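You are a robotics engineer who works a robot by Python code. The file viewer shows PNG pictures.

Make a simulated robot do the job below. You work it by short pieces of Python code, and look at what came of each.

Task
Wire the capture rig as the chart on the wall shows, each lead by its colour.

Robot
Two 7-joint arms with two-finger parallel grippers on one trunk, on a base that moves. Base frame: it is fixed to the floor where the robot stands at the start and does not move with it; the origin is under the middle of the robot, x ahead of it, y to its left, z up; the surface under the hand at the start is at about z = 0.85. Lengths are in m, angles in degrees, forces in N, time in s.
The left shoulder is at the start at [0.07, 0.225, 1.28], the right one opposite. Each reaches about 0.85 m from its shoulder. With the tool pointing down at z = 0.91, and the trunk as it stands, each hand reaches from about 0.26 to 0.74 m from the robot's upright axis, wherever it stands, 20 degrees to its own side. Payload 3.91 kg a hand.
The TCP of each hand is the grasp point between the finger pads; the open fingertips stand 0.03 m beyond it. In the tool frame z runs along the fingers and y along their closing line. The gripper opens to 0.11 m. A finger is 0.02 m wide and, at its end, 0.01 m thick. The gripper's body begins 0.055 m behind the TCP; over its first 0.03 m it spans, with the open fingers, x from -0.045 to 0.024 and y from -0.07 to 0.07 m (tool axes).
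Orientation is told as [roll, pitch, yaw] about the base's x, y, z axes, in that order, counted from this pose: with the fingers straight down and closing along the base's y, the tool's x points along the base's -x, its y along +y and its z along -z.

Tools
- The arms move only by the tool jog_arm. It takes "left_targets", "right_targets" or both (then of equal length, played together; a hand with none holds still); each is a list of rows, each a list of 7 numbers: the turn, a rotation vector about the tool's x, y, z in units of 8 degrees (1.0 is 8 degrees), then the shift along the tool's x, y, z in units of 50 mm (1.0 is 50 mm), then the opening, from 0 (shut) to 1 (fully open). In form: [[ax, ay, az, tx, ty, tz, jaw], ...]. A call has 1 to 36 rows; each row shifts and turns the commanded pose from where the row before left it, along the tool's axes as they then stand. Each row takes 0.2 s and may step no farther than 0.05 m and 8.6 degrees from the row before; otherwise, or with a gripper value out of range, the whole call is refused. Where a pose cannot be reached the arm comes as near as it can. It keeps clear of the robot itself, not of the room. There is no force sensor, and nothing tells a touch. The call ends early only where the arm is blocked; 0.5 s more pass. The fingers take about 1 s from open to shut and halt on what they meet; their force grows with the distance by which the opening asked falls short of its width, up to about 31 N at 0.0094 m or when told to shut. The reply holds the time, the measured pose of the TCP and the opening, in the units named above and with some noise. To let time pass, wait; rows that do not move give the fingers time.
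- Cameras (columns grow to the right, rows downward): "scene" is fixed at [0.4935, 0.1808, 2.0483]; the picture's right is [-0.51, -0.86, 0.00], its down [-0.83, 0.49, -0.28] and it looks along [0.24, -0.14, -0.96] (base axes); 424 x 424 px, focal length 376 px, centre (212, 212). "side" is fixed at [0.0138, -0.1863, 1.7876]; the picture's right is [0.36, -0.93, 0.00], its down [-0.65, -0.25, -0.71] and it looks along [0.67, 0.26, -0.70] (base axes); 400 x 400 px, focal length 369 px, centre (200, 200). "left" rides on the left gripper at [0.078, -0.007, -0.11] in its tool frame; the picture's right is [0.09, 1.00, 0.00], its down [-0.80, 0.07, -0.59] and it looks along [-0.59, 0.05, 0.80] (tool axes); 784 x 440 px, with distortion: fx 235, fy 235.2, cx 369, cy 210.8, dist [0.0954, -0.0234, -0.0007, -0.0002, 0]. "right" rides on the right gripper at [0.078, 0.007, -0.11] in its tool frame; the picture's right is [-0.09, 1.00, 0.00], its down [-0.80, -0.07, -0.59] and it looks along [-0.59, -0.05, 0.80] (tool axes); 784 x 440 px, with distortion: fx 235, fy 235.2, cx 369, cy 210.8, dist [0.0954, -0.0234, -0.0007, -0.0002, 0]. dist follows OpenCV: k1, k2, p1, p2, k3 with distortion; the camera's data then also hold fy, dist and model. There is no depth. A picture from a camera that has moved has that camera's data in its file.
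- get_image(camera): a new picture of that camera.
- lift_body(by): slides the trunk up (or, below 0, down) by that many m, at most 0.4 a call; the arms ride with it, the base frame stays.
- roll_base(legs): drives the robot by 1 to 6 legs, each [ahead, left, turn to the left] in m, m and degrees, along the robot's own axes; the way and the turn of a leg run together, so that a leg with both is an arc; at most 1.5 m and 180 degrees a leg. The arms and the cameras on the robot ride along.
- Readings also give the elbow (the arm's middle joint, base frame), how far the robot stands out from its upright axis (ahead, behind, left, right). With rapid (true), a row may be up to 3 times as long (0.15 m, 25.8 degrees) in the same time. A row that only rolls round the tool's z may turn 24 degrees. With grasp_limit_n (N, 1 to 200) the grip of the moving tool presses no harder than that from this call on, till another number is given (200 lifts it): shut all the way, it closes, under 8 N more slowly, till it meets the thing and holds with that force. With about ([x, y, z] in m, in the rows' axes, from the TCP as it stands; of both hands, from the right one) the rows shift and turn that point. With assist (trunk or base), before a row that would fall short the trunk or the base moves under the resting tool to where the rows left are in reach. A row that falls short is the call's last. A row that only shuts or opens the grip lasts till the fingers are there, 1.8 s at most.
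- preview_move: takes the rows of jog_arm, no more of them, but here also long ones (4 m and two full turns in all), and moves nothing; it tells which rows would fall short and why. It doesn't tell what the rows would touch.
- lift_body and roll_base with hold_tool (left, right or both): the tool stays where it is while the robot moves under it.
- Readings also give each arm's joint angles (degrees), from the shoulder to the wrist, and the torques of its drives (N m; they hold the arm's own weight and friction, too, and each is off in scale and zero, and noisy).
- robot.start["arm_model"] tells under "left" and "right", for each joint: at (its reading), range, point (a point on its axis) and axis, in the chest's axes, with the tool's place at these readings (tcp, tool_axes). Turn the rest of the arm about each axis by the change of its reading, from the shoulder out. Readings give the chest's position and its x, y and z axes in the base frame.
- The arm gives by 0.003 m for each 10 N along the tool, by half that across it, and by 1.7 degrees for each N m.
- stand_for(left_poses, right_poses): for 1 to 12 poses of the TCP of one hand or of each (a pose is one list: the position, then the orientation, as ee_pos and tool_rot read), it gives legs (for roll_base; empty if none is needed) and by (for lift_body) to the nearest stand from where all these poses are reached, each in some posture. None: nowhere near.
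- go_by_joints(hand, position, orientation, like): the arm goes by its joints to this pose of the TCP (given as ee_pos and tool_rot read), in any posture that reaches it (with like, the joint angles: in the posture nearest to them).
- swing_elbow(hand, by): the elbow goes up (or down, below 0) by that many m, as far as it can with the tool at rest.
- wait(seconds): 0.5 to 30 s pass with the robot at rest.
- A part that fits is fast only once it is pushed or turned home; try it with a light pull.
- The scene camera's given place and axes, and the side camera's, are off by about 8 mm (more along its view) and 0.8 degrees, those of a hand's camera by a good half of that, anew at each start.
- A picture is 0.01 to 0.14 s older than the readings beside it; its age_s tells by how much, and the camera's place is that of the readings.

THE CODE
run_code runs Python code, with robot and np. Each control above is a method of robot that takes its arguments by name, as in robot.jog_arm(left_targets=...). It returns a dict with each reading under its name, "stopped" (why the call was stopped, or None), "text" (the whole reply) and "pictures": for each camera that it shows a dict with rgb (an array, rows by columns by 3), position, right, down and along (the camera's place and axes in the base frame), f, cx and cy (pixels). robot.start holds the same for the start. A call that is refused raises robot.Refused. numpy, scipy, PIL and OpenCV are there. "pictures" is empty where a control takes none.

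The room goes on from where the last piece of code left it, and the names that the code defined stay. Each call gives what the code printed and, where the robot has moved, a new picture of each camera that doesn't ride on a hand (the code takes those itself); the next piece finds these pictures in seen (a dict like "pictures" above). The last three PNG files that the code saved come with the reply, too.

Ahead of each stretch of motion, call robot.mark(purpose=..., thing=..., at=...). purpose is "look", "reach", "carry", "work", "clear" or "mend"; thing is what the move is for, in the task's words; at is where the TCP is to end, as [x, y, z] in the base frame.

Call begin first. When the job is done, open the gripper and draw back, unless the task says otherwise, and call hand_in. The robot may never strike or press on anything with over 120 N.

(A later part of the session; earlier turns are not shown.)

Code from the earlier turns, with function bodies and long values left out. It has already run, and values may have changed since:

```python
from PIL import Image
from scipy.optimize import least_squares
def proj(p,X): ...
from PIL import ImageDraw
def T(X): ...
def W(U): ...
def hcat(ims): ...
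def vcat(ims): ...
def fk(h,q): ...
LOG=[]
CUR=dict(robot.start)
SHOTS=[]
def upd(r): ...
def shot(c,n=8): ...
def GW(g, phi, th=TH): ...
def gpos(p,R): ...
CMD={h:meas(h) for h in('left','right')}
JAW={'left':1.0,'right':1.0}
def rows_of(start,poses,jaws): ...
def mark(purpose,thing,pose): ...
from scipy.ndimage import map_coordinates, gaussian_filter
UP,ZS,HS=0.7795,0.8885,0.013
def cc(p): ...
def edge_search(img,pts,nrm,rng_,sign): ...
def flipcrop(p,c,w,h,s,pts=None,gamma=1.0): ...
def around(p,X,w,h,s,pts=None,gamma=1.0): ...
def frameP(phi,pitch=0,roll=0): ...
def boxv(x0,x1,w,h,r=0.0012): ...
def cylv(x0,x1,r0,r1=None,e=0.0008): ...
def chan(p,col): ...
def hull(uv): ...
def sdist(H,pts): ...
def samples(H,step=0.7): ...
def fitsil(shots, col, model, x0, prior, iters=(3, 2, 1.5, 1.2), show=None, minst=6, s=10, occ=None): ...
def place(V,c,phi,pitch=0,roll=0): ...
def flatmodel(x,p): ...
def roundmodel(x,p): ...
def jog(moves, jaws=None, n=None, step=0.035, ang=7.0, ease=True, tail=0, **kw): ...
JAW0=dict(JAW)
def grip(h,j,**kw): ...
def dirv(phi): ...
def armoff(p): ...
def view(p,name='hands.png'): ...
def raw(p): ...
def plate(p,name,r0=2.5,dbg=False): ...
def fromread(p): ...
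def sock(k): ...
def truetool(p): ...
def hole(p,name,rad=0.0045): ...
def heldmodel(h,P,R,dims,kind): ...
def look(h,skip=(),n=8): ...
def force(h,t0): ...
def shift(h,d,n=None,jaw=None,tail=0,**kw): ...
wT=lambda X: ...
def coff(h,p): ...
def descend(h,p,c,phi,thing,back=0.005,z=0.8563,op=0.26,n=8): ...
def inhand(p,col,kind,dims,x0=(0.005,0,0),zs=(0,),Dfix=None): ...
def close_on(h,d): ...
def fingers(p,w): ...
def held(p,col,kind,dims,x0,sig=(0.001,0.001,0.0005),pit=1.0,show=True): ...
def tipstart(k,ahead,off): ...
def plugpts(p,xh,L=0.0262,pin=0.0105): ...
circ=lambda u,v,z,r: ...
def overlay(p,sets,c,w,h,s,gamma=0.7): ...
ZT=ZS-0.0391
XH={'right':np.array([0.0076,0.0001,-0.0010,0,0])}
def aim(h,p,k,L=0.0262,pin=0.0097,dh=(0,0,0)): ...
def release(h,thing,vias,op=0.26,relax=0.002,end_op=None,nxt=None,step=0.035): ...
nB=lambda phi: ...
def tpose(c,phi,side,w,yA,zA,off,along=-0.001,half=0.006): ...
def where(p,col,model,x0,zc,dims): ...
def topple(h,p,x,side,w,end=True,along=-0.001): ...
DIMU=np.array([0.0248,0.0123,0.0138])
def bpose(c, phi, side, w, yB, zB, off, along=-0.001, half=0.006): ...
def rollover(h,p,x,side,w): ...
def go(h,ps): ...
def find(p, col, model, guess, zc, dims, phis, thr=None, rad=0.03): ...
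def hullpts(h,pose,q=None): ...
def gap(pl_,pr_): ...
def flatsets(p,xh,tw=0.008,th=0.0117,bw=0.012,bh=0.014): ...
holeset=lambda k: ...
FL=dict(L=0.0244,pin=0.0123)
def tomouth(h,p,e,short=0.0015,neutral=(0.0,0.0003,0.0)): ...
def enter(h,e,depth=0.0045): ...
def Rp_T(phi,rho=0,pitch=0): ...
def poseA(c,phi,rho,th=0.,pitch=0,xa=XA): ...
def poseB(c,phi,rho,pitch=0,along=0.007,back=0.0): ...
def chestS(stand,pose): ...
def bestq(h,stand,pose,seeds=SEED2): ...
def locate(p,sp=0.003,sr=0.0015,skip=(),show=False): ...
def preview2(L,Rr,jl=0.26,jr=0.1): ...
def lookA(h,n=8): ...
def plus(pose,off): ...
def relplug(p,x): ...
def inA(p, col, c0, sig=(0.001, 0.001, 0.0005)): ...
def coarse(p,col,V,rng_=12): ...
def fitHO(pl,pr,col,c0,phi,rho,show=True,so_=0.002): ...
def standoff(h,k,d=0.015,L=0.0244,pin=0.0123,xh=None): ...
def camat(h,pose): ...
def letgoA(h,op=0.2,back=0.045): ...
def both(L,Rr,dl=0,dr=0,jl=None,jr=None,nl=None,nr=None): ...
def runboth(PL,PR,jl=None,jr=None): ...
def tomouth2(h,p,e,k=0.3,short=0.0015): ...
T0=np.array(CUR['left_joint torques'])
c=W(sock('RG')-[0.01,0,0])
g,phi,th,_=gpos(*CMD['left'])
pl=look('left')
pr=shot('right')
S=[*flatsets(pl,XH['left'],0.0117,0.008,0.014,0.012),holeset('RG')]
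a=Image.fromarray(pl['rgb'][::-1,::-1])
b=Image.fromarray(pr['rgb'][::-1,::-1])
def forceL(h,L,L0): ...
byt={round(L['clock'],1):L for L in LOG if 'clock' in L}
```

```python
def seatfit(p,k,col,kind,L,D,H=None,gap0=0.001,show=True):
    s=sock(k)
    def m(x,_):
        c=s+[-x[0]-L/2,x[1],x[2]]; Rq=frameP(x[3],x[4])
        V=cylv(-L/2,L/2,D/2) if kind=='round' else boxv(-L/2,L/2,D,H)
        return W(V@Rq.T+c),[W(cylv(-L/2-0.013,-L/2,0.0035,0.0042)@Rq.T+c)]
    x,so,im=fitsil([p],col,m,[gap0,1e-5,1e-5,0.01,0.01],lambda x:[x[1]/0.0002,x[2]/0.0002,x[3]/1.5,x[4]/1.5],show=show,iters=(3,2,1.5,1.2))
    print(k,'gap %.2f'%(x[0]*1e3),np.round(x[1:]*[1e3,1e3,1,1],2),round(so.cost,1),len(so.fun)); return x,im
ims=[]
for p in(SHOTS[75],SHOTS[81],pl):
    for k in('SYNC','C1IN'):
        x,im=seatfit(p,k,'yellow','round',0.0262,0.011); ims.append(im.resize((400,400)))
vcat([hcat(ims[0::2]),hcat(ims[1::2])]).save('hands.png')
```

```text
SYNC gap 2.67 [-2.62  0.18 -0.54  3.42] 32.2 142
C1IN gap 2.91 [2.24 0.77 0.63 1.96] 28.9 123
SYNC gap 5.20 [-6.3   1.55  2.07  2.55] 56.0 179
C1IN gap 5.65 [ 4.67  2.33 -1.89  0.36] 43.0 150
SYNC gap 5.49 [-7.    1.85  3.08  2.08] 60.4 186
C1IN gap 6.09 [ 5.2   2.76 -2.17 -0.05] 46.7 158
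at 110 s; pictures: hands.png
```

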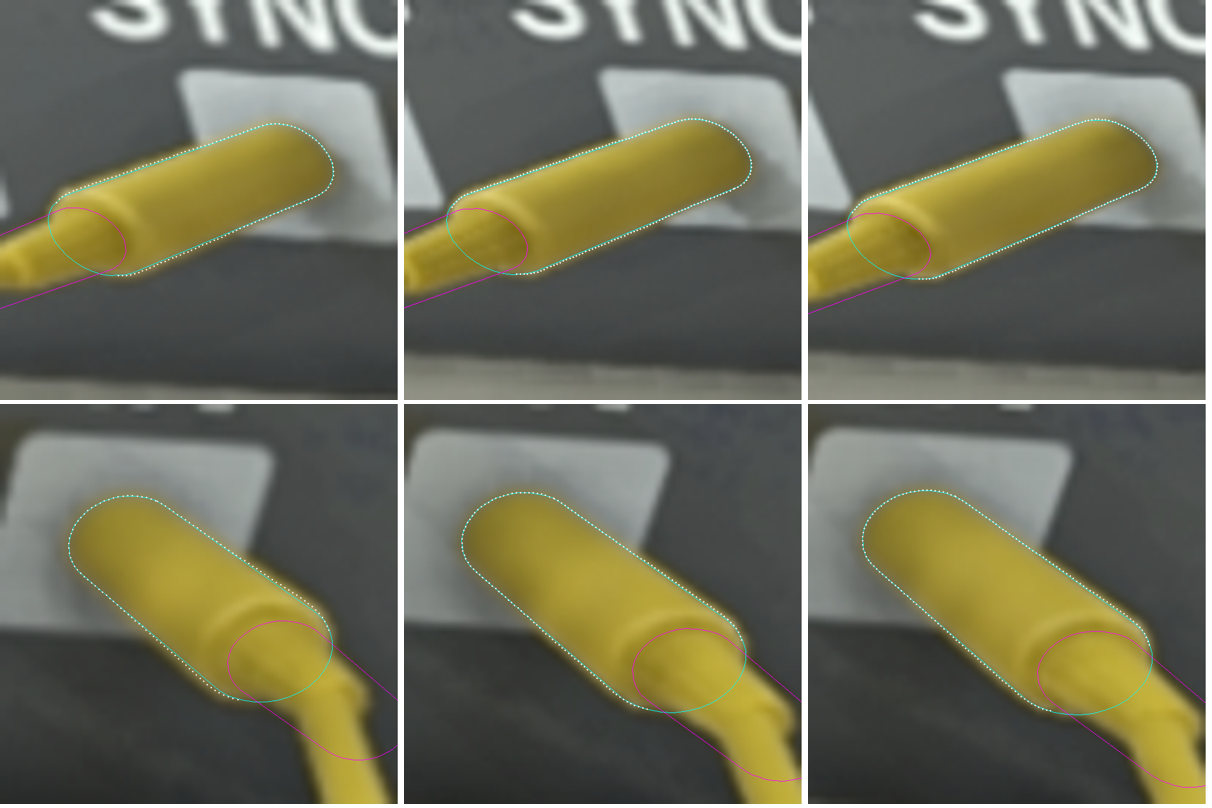

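```python
def seatfit(p,k,col,kind,L,D,H=None,gap0=0.001,show=True):
    s=sock(k)
    def m(x,_):
        L_=x[1]; c=s+[-x[0],0,x[3]]; Rq=frameP(x[4],x[5])
        V=cylv(-L_,0,x[2]/2) if kind=='round' else boxv(-L_,0,x[2],H*x[2]/D)
        return W(V@Rq.T+c),[W(cylv(-L_-0.013,-L_,0.0035,0.0042)@Rq.T+c)]
    x,so,im=fitsil([p],col,m,[gap0,L,D,1e-5,0.01,0.01],lambda x:[(x[1]-L)/0.001,(x[2]-D)/0.0005,x[3]/0.0002,x[4]/0.5,x[5]/1.5],show=show,iters=(3,2,1.5,1.2))
    print(k,'gap %.2f'%(x[0]*1e3),'L,D,z,yaw,pitch',np.round(x[1:]*[1e3,1e3,1e3,1,1],2),round(so.cost,1),len(so.fun)); return x,im
ims=[]
for p in(SHOTS[75],SHOTS[81],pl):
    for k in('SYNC','C1IN'):
        x,im=seatfit(p,k,'yellow','round',0.0262,0.0113); ims.append(im.resize((400,400)))
vcat([hcat(ims[0::2]),hcat(ims[1::2])]).save('hands.png')
```

```text
SYNC gap 0.32 L,D,z,yaw,pitch [26.02 11.64 -0.12  0.19  3.16] 5.6 145
C1IN gap -0.55 L,D,z,yaw,pitch [26.4  11.65 -0.33 -0.32  1.35] 6.5 125
SYNC gap 0.29 L,D,z,yaw,pitch [26.03 11.7  -0.08  0.21  3.39] 7.5 182
C1IN gap -0.47 L,D,z,yaw,pitch [26.06 11.72 -0.36 -0.52  1.3 ] 6.5 153
SYNC gap 0.28 L,D,z,yaw,pitch [25.95 11.71 -0.11  0.18  3.37] 7.6 189
C1IN gap -0.56 L,D,z,yaw,pitch [26.14 11.75 -0.4  -0.47  1.16] 6.3 161
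at 110 s; pictures: hands.png
```

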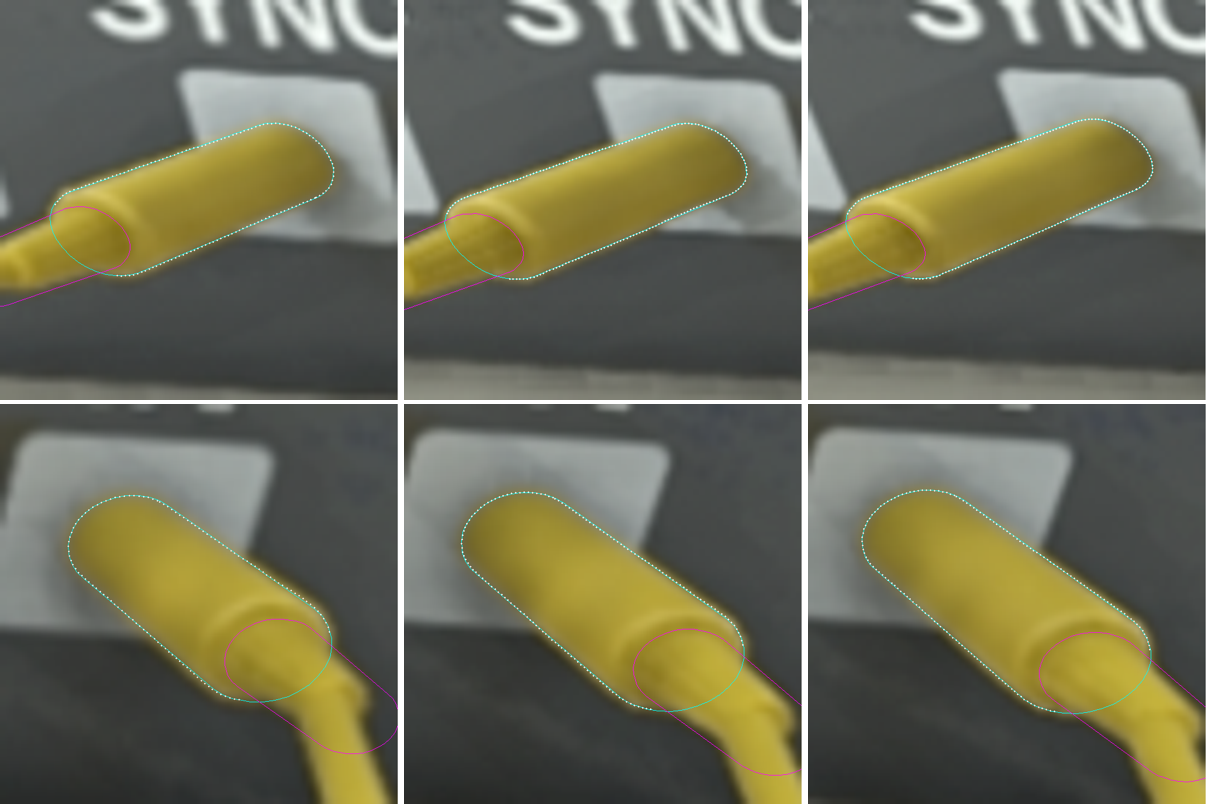

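```python
gt=pl['g'].copy(); mark('work','blue plug: light pull',GW(gt,0))
jog({'left':[GW(gt+[-0.0058,-0.0008,-0.0003],0,34.0)]},n=5)
pl=look('left'); pr=shot('right'); print('force',np.round(force('left',T0),1))
xh,im=held(pl,'blue','flat',(0.0248,0.0139,0.0123),np.array([0.0045,0.0002,-0.0005]),sig=(0.0015,0.001,0.0005))
XH['left']=xh[:5].copy()
e=aim('left',pl,'RG',**FL)
S=[*flatsets(pl,XH['left'],0.0117,0.008,0.014,0.012),holeset('RG')]
hcat([overlay(pl,S,c,30,36,10),overlay(pl,[],c,30,36,10),overlay(pr,[],c,20,36,10)]).save('hands.png')
```

```text
#89 left true g [756.61 246.43 889.99] phi -0.20 th 34.88 roll 0.09 | cam-true [ 1.56 -0.16 -0.3 ] | cmd-true [-4.24 -1.4   0.19] | w 0.014 ['TRIG', 'RIGHT', 'C1OUT']
force [-8.2  2.6  0.5]
 held [ 3.99  0.05 -0.17  0.84  0.65 13.93] 4.59 62
   tip->hole [-7.16 -0.8  -1.11]  front->plate 5.14
at 112 s; pictures: scene, side, hands.png
```

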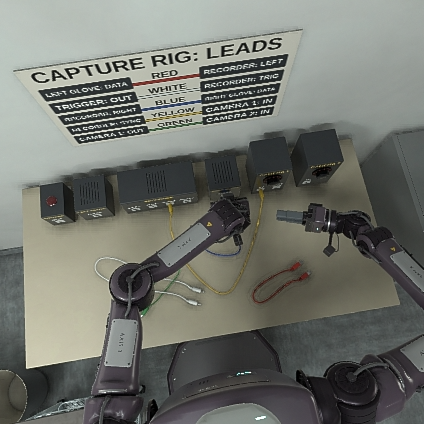

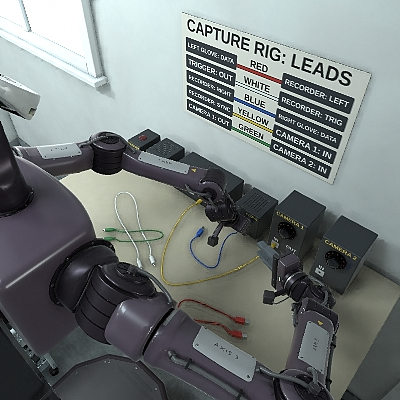

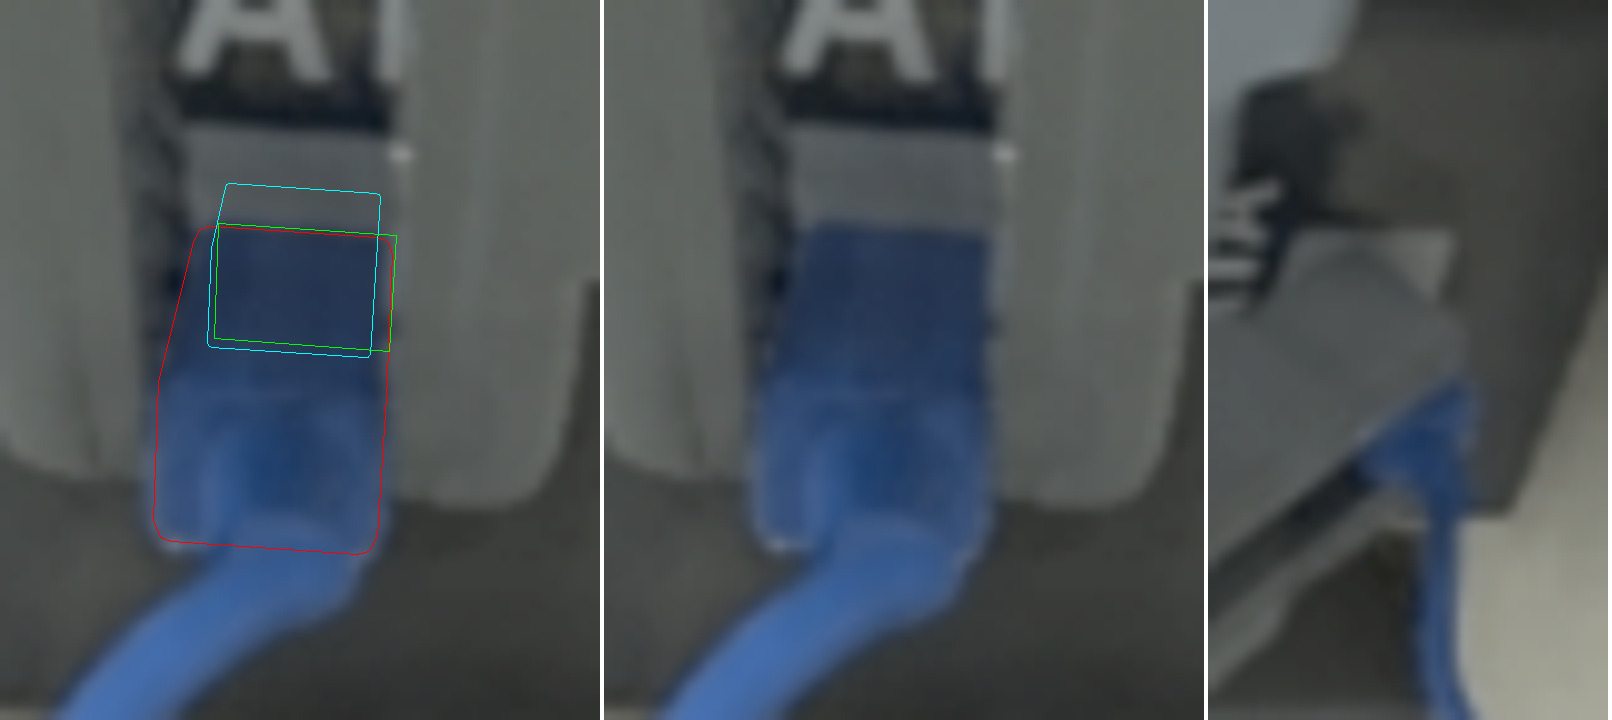

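```python
ims=[]
for p in(SHOTS[75],SHOTS[79],pl):
    ims.append(overlay(p,[],W([0.690,0.336,0.857]),36,30,8,1.0))
ims2=[overlay(p,[],W(sock('RIGHT')),24,20,12,0.5) for p in(SHOTS[75],SHOTS[79],pl)]
vcat([hcat(ims),hcat(ims2)]).save('hands.png')
for p in SHOTS[33:66]:
    if p['cam'] in('left','right'):
        P_,R_=truetool(p); print(p['id'],p['cam'],p['t'],np.round(T(P_)*1e3),p['w'])
```

```text
33 left 39.8 [690. 398. 975.] 0.029
34 right 41.0 [656. -79. 890.] 0.0375
35 right 43.7 [655. -84. 901.] 0.0375
36 right 45.2 [657. -70. 897.] 0.0215
37 right 47.3 [654. -83. 885.] 0.0215
38 right 48.8 [656. -71. 895.] 0.0214
39 right 49.8 [657. -76. 895.] 0.0217
40 right 50.8 [655. -81. 890.] 0.0215
41 right 51.6 [649. -81. 882.] 0.0215
42 right 52.4 [650. -81. 882.] 0.0118
43 left 56.1 [646. -24. 932.] 0.029
44 left 59.0 [663. -41. 883.] 0.029
45 left 59.8 [663. -41. 883.] 0.0117
46 left 64.5 [723. 370. 915.] 0.0117
47 right 64.5 [680. 175. 965.] 0.0118
48 left 65.7 [736. 371. 913.] 0.0117
49 right 65.7 [679. 176. 965.] 0.0118
50 left 66.9 [738. 371. 914.] 0.0117
51 right 66.9 [678. 175. 965.] 0.0118
52 left 67.8 [738. 371. 914.] 0.0117
53 right 67.8 [678. 175. 965.] 0.0118
54 left 68.7 [736. 371. 916.] 0.0117
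55 left 69.8 [737. 372. 913.] 0.0117
56 right 69.8 [678. 175. 965.] 0.0118
57 left 71.5 [737. 372. 915.] 0.0117
58 right 71.5 [678. 175. 965.] 0.0118
59 left 72.7 [737. 371. 913.] 0.0117
60 left 77.8 [ 590.  424. 1026.] 0.0289
61 left 84.6 [ 591.  419. 1026.] 0.0289
62 right 84.6 [668. 163. 959.] 0.0117
63 right 90.9 [680. 241. 905.] 0.0269
64 right 92.7 [681. 245. 882.] 0.0269
65 right 93.6 [681. 244. 882.] 0.0068
at 112 s; pictures: hands.png
```

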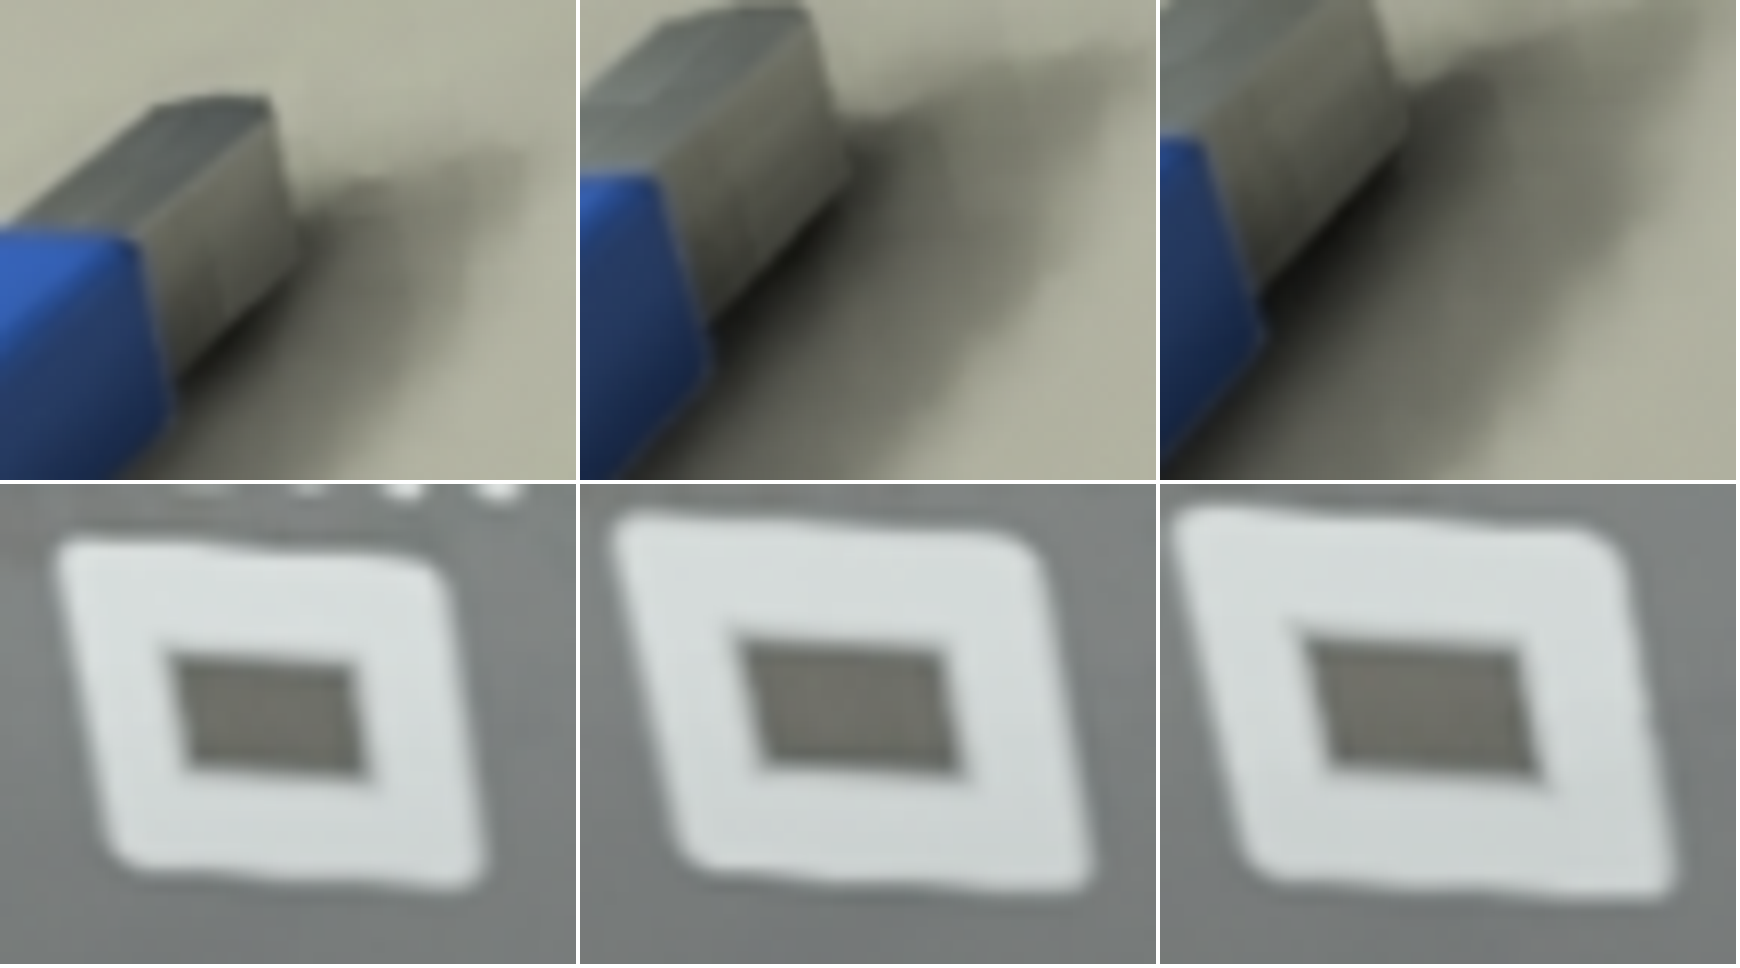

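```python
xb1,im=find(SHOTS[73],'blue',flatmodel,(0.669,0.336),ZT+0.007,DIMU,range(-30,31,10))
def rect(p,c,phi,z,a=(-0.004,0.03),b=0.012,res=0.00005,gamma=1.0):
    A_,B_=np.meshgrid(np.arange(a[1],a[0],-res),np.arange(b,-b,-res),indexing='ij')
    X=np.array([c[0],c[1],z])+A_.ravel()[:,None]*dirv(phi)+B_.ravel()[:,None]*nB(phi)
    uv=proj(cc(p),W(X)); o=np.stack([map_coordinates(p['f32'][...,k],uv.T[::-1],order=3).reshape(A_.shape) for k in range(3)],-1)
    im=Image.fromarray((255*(np.clip(o,0,255)/255)**gamma).astype(np.uint8)); d=ImageDraw.Draw(im)
    for t in np.arange(0,0.0301,0.002): y=(a[1]-t)/res; d.line([0,y,10,y],fill=(255,0,255)); d.text((12,y-5),'%d'%round(t*1e3),fill=(255,0,255))
    for t in np.arange(-0.01,0.0101,0.002): x=(b-t)/res; d.line([x,0,x,10],fill=(255,0,255)); d.text((x-5,12),'%d'%round(t*1e3),fill=(255,0,255))
    return im
x75,im2=find(SHOTS[76],'blue',flatmodel,xb1[:2],ZT+0.007,DIMU,range(-30,31,10))
x63,im3=find(SHOTS[63],'blue',flatmodel,(0.658,0.25),ZT+0.007,DIMU,range(-40,41,10))
zt=ZT+0.007+0.00585
hcat([rect(SHOTS[75],xb1,xb1[3],zt),rect(SHOTS[79],xb1,xb1[3],zt),rect(SHOTS[63],x63,x63[3],zt)]).save('hands.png')
```

```text
plug [670.5 356.1 856.8] phi -7.5 dims [24.7 13.3 13.7] cost 11.9 | from grasp point: along 41.9 left 85.7 z -123.8
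  plug [669.6 338.8 856.8] phi -3.7 dims [24.5 12.2 13.7] cost 3.8 | from grasp point: along -53.0 left 217.4 z -140.6
  plug [655.7 241.4 856.8] phi 7.1 dims [24.9 12.2 13.9] cost 4.0 | from grasp point: along -18.5 left -1.9 z -20.8
at 112 s; pictures: hands.png
```

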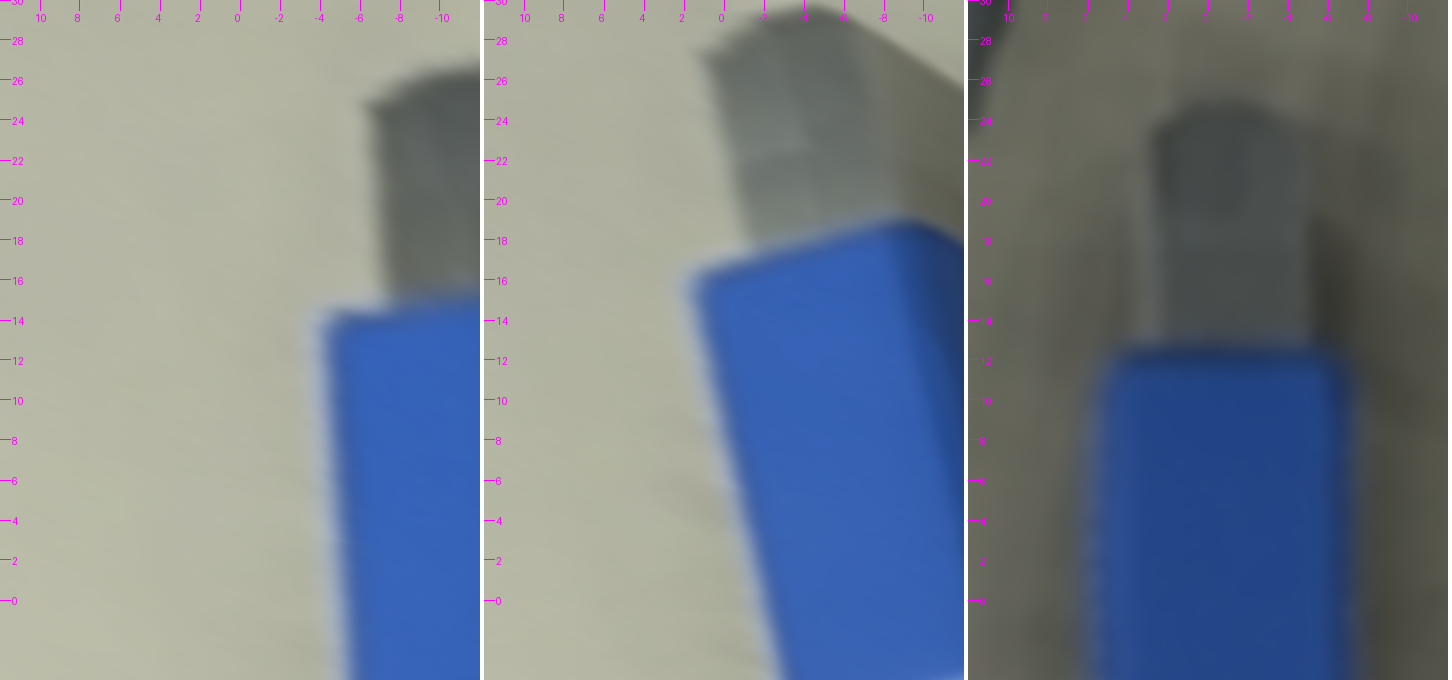

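```python
g,phi,th,_=gpos(*CMD['left'])
gs=np.array([0.7582,0.2459,0.8903])
mark('mend','blue plug: press it home from behind',GW(gs+[-0.024,0,-0.006],0))
Pp=GW(gs+[0.0042,-0.0012,0.0],0,34.8)
jog({'left':[Pp]},n=3)
Pr_=GW(gs+[0.0005,-0.0012,0.0],0,34.8)
upd(robot.jog_arm(left_targets=rows_of(CMD['left'],[Pr_,Pr_],[0.18,0.18]))); CMD['left']=Pr_; JAW['left']=JAW0['left']=0.18
print(CUR['left_grip_width'])
gb=np.array([0.7779-0.0033-0.0244-0.002-0.0144,0.2459,ZS-0.0050])
jog({'left':[GW(gb+[-0.001,-0.0012,-0.0003],0,35)]},n=4)
pl=look('left'); pr=shot('right'); print('force',np.round(force('left',T0),1))
def plugset(k,gap_=0.0,dz=0,pitch=0,yaw=0):
    s=sock(k)+[-gap_,0,dz]; Rq=frameP(yaw,pitch)
    return [(W(boxv(-0.0244,0,0.014,0.012)@Rq.T+s),(255,0,0)),(W(cylv(-0.0374,-0.0244,0.0035,0.0042)@Rq.T+s),(0,255,255))]
c=W(sock('RG')-[0.02,0,0])
hcat([overlay(pl,plugset('RG',0.0033),c,30,36,10),overlay(pl,[],c,30,36,10),overlay(pr,[],c,24,36,10)]).save('hands.png')
```

```text
0.0198
#91 left true g [731.31 246.79 883.34] phi -0.31 th 34.82 roll 0.28 | cam-true [1.19 0.28 0.5 ] | cmd-true [ 1.49 -2.09  0.29] | w 0.0198 ['LEFT', 'TRIG', 'RIGHT', 'C1OUT']
force [-3.5  2.2  2.6]
at 115 s; pictures: scene, side, hands.png
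```

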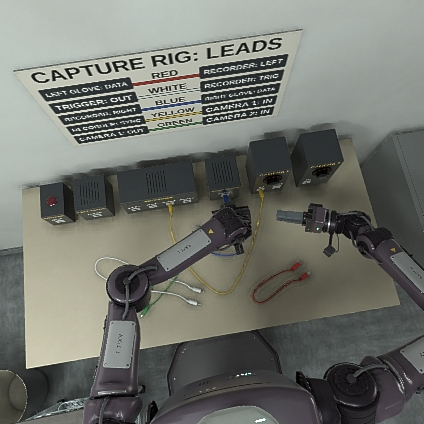

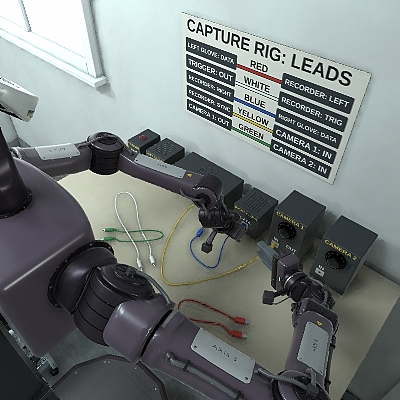

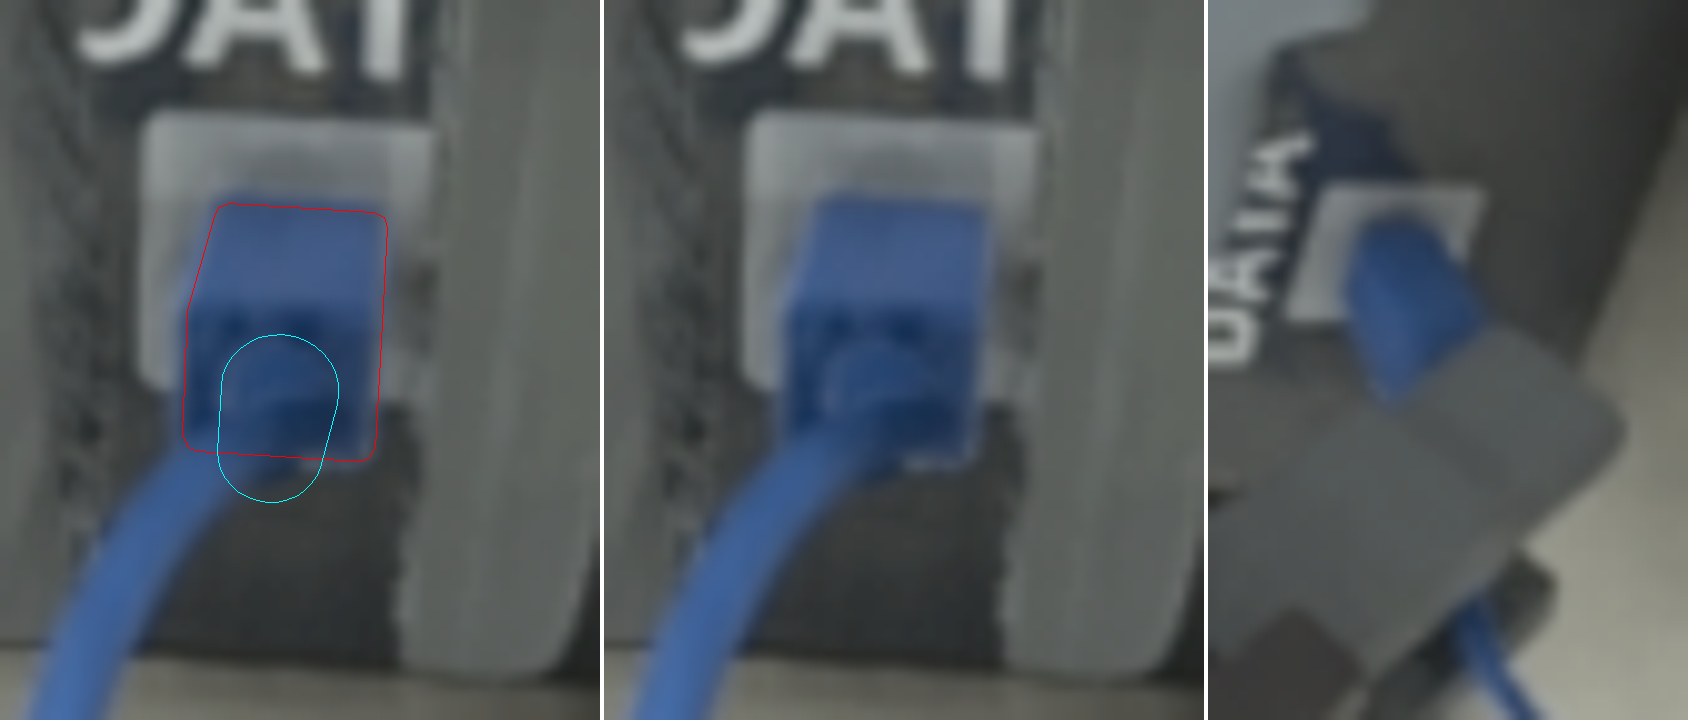

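```python
print(HS)
def tieplate(p,k,col,occ=()):
    # shift the camera sideways so that the plate's visible edges fit
    q=cc(p); s=sock(k); V=W([s+[0,a*HS,b*HS] for a,b in[(-1,-1),(1,-1),(1,1),(-1,1)]]); g=p['f32'].min(2); ch=chan(p,col); d=np.zeros(2)
    H=hull(proj(q,V)); P,n=samples(H,1.0)
    best=(-1e9,None)
    for dx in np.arange(-6,6.1,.5):
        for dy in np.arange(-6,6.1,.5):
            Q=P+[dx,dy]; v=map_coordinates(g,(Q-1.2*n).T[::-1],order=1)-map_coordinates(g,(Q+1.2*n).T[::-1],order=1); sc_=np.clip(v,0,40).mean()
            if sc_>best[0]: best=(sc_,np.array([dx,dy]))
    d=best[1]
    for it in range(2):
        e,st=edge_search(g,P+d,n,1.5,-1); ok=(st>0.35*np.percentile(st,80))&(map_coordinates(ch,e.T[::-1],order=1)<22)
        so=least_squares(lambda x:np.r_[(((e-P-x[:2])*n).sum(1)-x[2])[ok]/0.25,x[2]/0.1],np.r_[d,0],loss='soft_l1'); d=so.x[:2]
    q2=dict(q); q2['cx']=q['cx']+d[0]; q2['cy']=q['cy']+d[1]; p['q_']=q2; print(' tie',p['cam'],np.round(so.x,2),ok.sum(),'of',len(ok)); return e[ok]
def seat2(ps,k,col,kind,L,D,H=None,gap0=0.002,occ=None):
    s=sock(k)
    def m(x,_):
        c=s+[-x[0],x[1],x[2]]; Rq=frameP(x[3],x[4])
        V=cylv(-L-x[5],x[5],D/2+x[5]) if kind=='round' else boxv(-L-x[5],x[5],D+2*x[5],H+2*x[5])
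        return W(V@Rq.T+c),[W(cylv(-L-0.013,-L,0.0035,0.0042)@Rq.T+c)]
    x,so,im=fitsil(ps,col,m,[gap0,1e-5,1e-5,0.01,0.01,1e-4],lambda x:[x[1]/0.0002,x[2]/0.0002,x[3]/1.5,x[4]/2,x[5]/0.0002],show=True,iters=(3,2,1.5,1.2),occ=occ)
    print(k,'gap %.2f'%(x[0]*1e3),'v,z,yaw,pitch,bleed',np.round(x[1:]*[1e3,1e3,1,1,1e3],2),round(so.cost,1),len(so.fun)); return x,im
for p in(pl,pr): tieplate(p,'RG','blue')
x,im=seat2([pl,pr],'RG','blue','flat',0.0242,0.014,0.012)
seat2([pl],'RG','blue','flat',0.0242,0.014,0.012); seat2([pr],'RG','blue','flat',0.0242,0.014,0.012)
im.resize((im.width*2,im.height*2)).save('hands.png')
```

```text
0.013
 tie left [ 0.4  -1.07  0.02] 58 of 123
 tie right [ 0.49 -0.78 -0.17] 44 of 63
RG gap 1.98 v,z,yaw,pitch,bleed [ 0.13  0.55 -0.63  0.8   0.32] 12.1 166
RG gap 0.44 v,z,yaw,pitch,bleed [ 0.2   0.05 -0.57  0.71  0.41] 6.2 110
RG gap 1.98 v,z,yaw,pitch,bleed [ 0.09  0.21  0.12 -0.58  0.2 ] 4.0 61
at 115 s; pictures: hands.png
```

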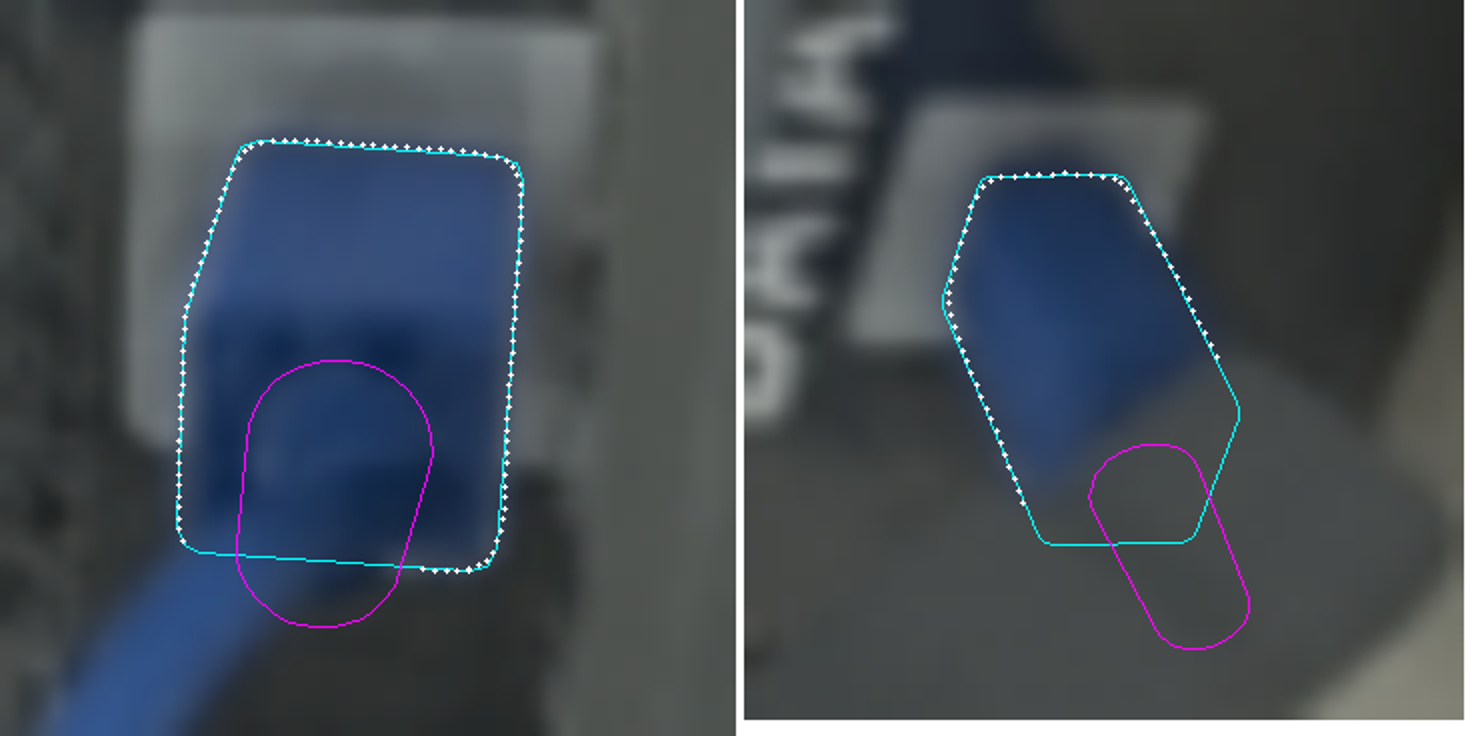

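```python
close_on('left',np.array([0.0035,-0.0007,0.0005]))
T1=np.array(CUR['left_joint torques'])
pl=look('left'); pr=shot('right'); print('force',np.round(force('left',T0),1))
tieplate(pr,'RG','blue'); x,im=seat2([pr],'RG','blue','flat',0.0242,0.014,0.012)
hcat([overlay(pl,[],c,30,36,10),overlay(pr,[],c,24,36,10),im]).save('hands.png')
```

```text
#93 left true g [735.12 246.69 883.93] phi -0.27 th 35.17 roll 0.27 | cam-true [1.58 0.88 0.15] | cmd-true [ 1.18 -2.69  0.2 ] | w 0.0064 ['LEFT', 'TRIG', 'RIGHT', 'C1OUT']
force [-0.7  0.2  1.8]
 tie right [ 0.38 -0.54 -0.17] 45 of 63
RG gap 2.67 v,z,yaw,pitch,bleed [0.13 0.66 0.35 0.11 0.24] 7.9 60
at 116 s; pictures: scene, side, hands.png
```

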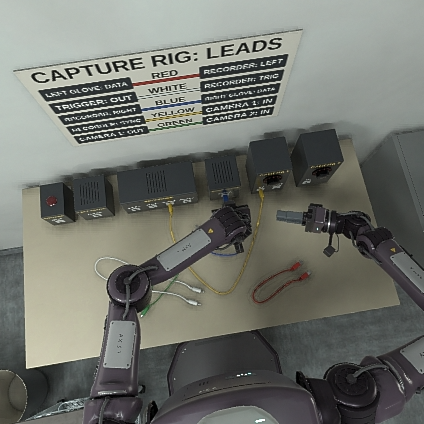

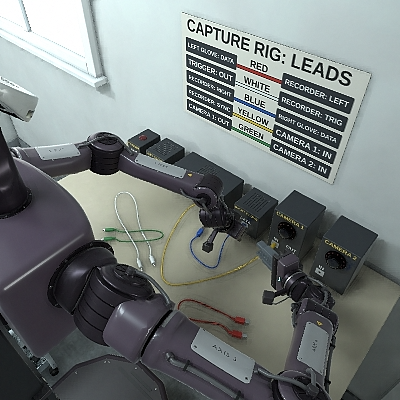

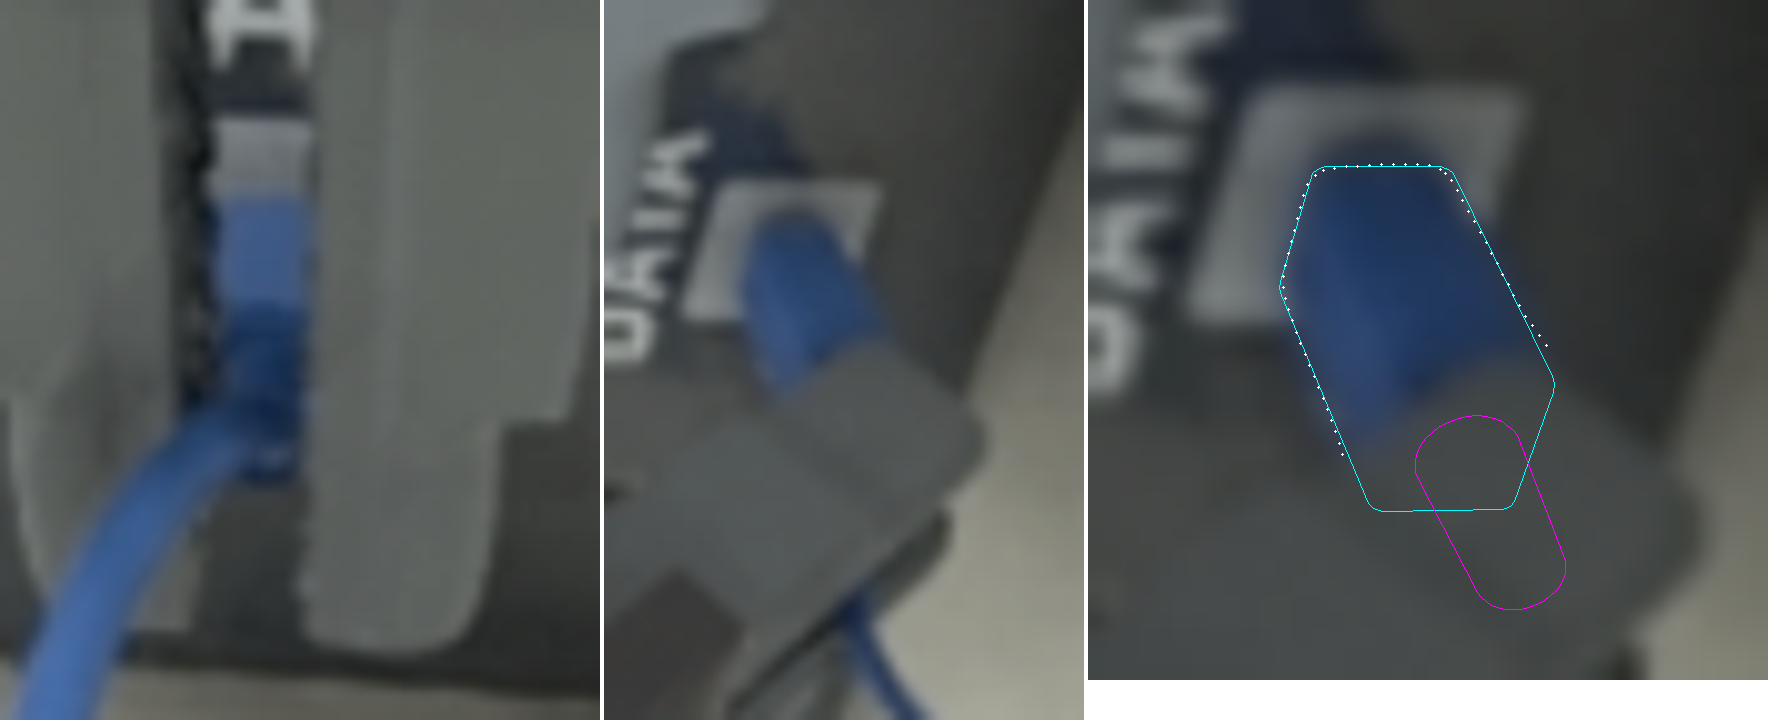

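```python
g,phi,th,_=gpos(*CMD['left'])
mark('work','blue plug: press home',GW(g+[0.004,0,0],0))
jog({'left':[GW(g+[0.022,0.002,0.0008],phi+0.3,th+1.8)]},n=7)
pl=look('left'); pr=shot('right'); print('force',np.round(force('left',T0),1))
tieplate(pr,'RG','blue'); x,im=seat2([pr],'RG','blue','flat',0.0242,0.014,0.012)
hcat([overlay(pl,[],c,30,36,10),overlay(pr,[],c,24,36,10),im]).save('hands.png')
```

```text
#95 left true g [736.77 245.5  884.86] phi -0.38 th 34.55 roll 0.77 | cam-true [0.9  0.92 0.39] | cmd-true [21.53  0.5   0.08] | w 0.0064 ['LEFT', 'TRIG', 'RIGHT', 'C1OUT']
force [27.5 -5.1  2.2]
 tie right [ 1.6  -0.7  -0.25] 43 of 63
RG gap 1.74 v,z,yaw,pitch,bleed [ 0.14  0.59  0.24 -0.    0.25] 7.6 56
at 117 s; pictures: scene, side, hands.png
```

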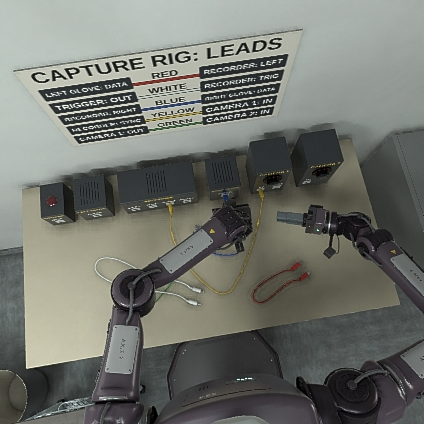

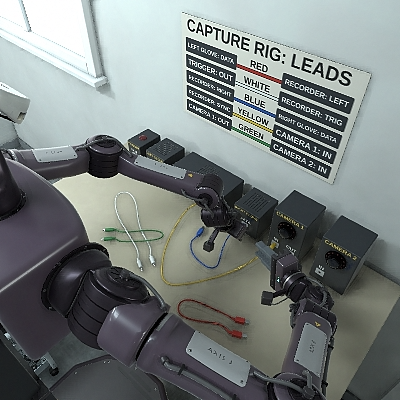

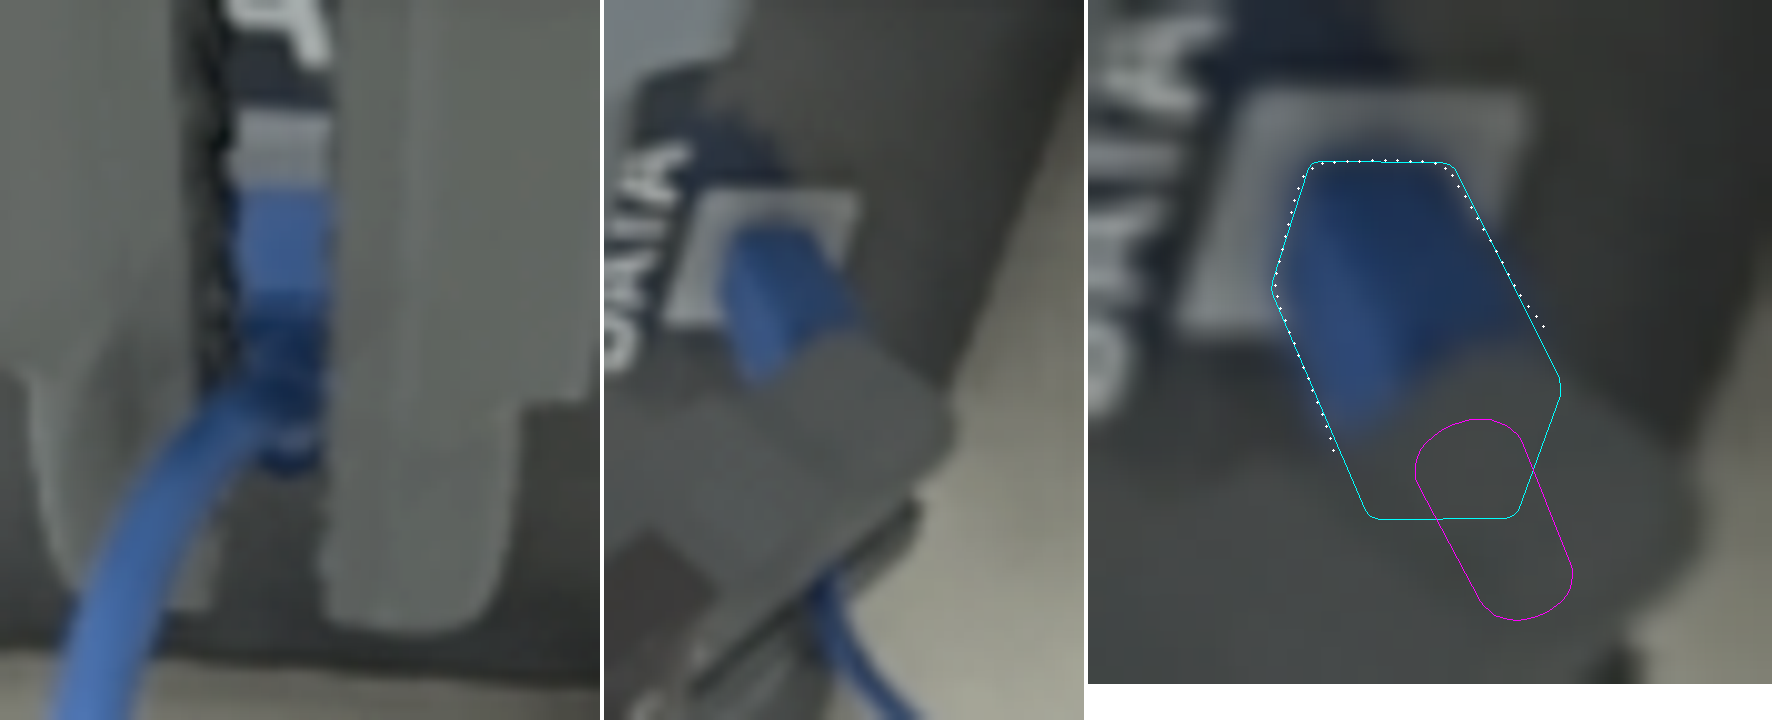

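```python
g,phi,th,_=gpos(*CMD['left'])
jog({'left':[GW(g+[0.010,0.002,-0.0003],phi+0.1,th+0.9)]},n=4)
pl=look('left'); pr=shot('right'); print('force',np.round(force('left',T0),1))
tieplate(pr,'RG','blue'); x,im=seat2([pr],'RG','blue','flat',0.0242,0.014,0.012)
hcat([overlay(pl,[],c,30,36,10),overlay(pr,[],c,24,36,10),im]).save('hands.png')
```

```text
#97 left true g [737.   245.72 884.67] phi -0.57 th 34.46 roll 0.52 | cam-true [0.97 1.01 0.74] | cmd-true [31.3   2.28 -0.04] | w 0.0063 ['LEFT', 'TRIG', 'RIGHT', 'C1OUT']
force [40.5 -4.9  2.3]
 tie right [ 0.2  -0.54 -0.21] 42 of 63
RG gap 1.55 v,z,yaw,pitch,bleed [0.14 0.6  0.5  0.59 0.23] 7.2 55
at 119 s; pictures: scene, side, hands.png
```

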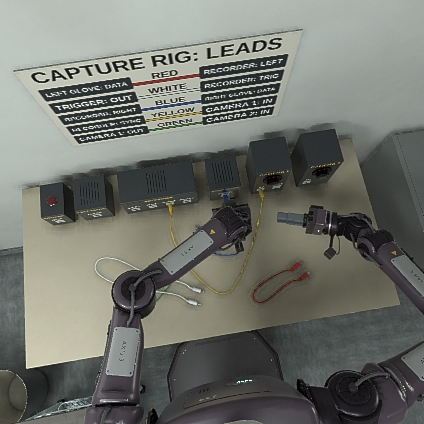

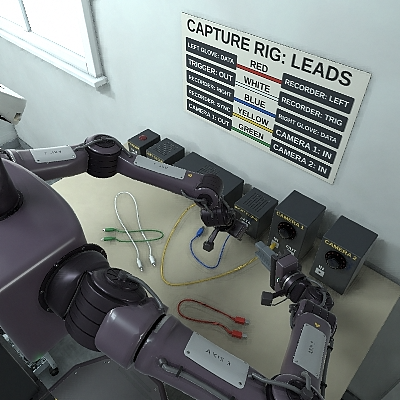

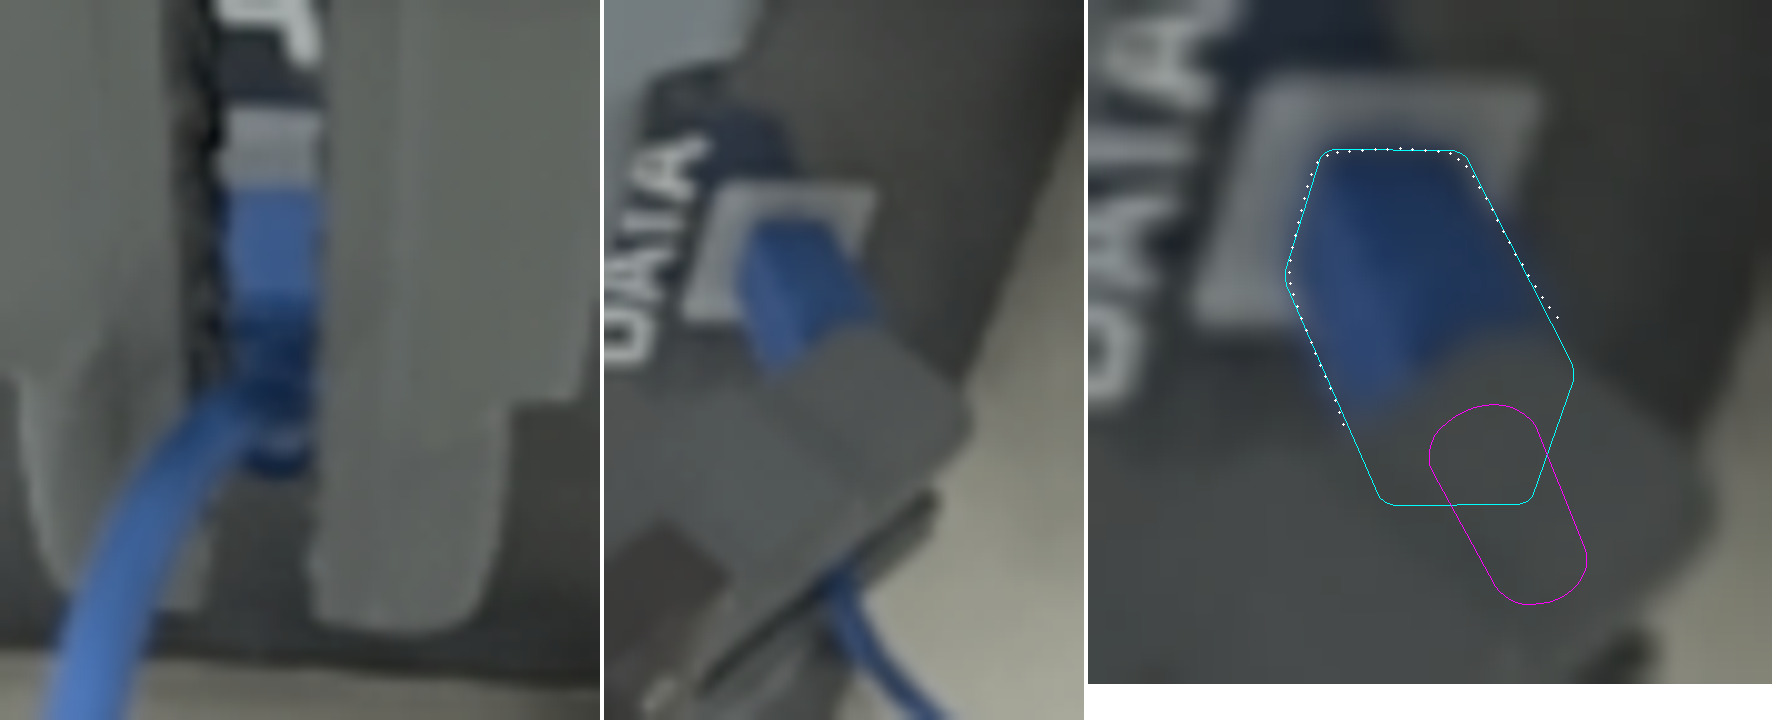

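```python
gt=pl['g'].copy(); mark('work','blue plug: light pull',GW(gt,0))
jog({'left':[GW(gt+[-0.0062,-0.0015,0.0],0,34.8)]},n=6)
pl=look('left'); pr=shot('right'); print('force',np.round(force('left',T0),1))
tieplate(pr,'RG','blue'); x,im=seat2([pr],'RG','blue','flat',0.0242,0.014,0.012)
hcat([overlay(pl,[],c,30,36,10),overlay(pr,[],c,24,36,10),im]).save('hands.png')
```

```text
#99 left true g [735.9  246.65 884.87] phi 0.22 th 35.68 roll 0.01 | cam-true [ 0.28 -0.02  1.43] | cmd-true [-5.1  -2.44 -0.2 ] | w 0.006 ['LEFT', 'TRIG', 'RIGHT', 'C1OUT']
force [-8.9  0.7 -1.1]
 tie right [ 1.41 -1.15 -0.24] 46 of 64
RG gap 1.83 v,z,yaw,pitch,bleed [0.13 0.59 0.8  0.8  0.19] 7.8 61
at 120 s; pictures: scene, side, hands.png
```

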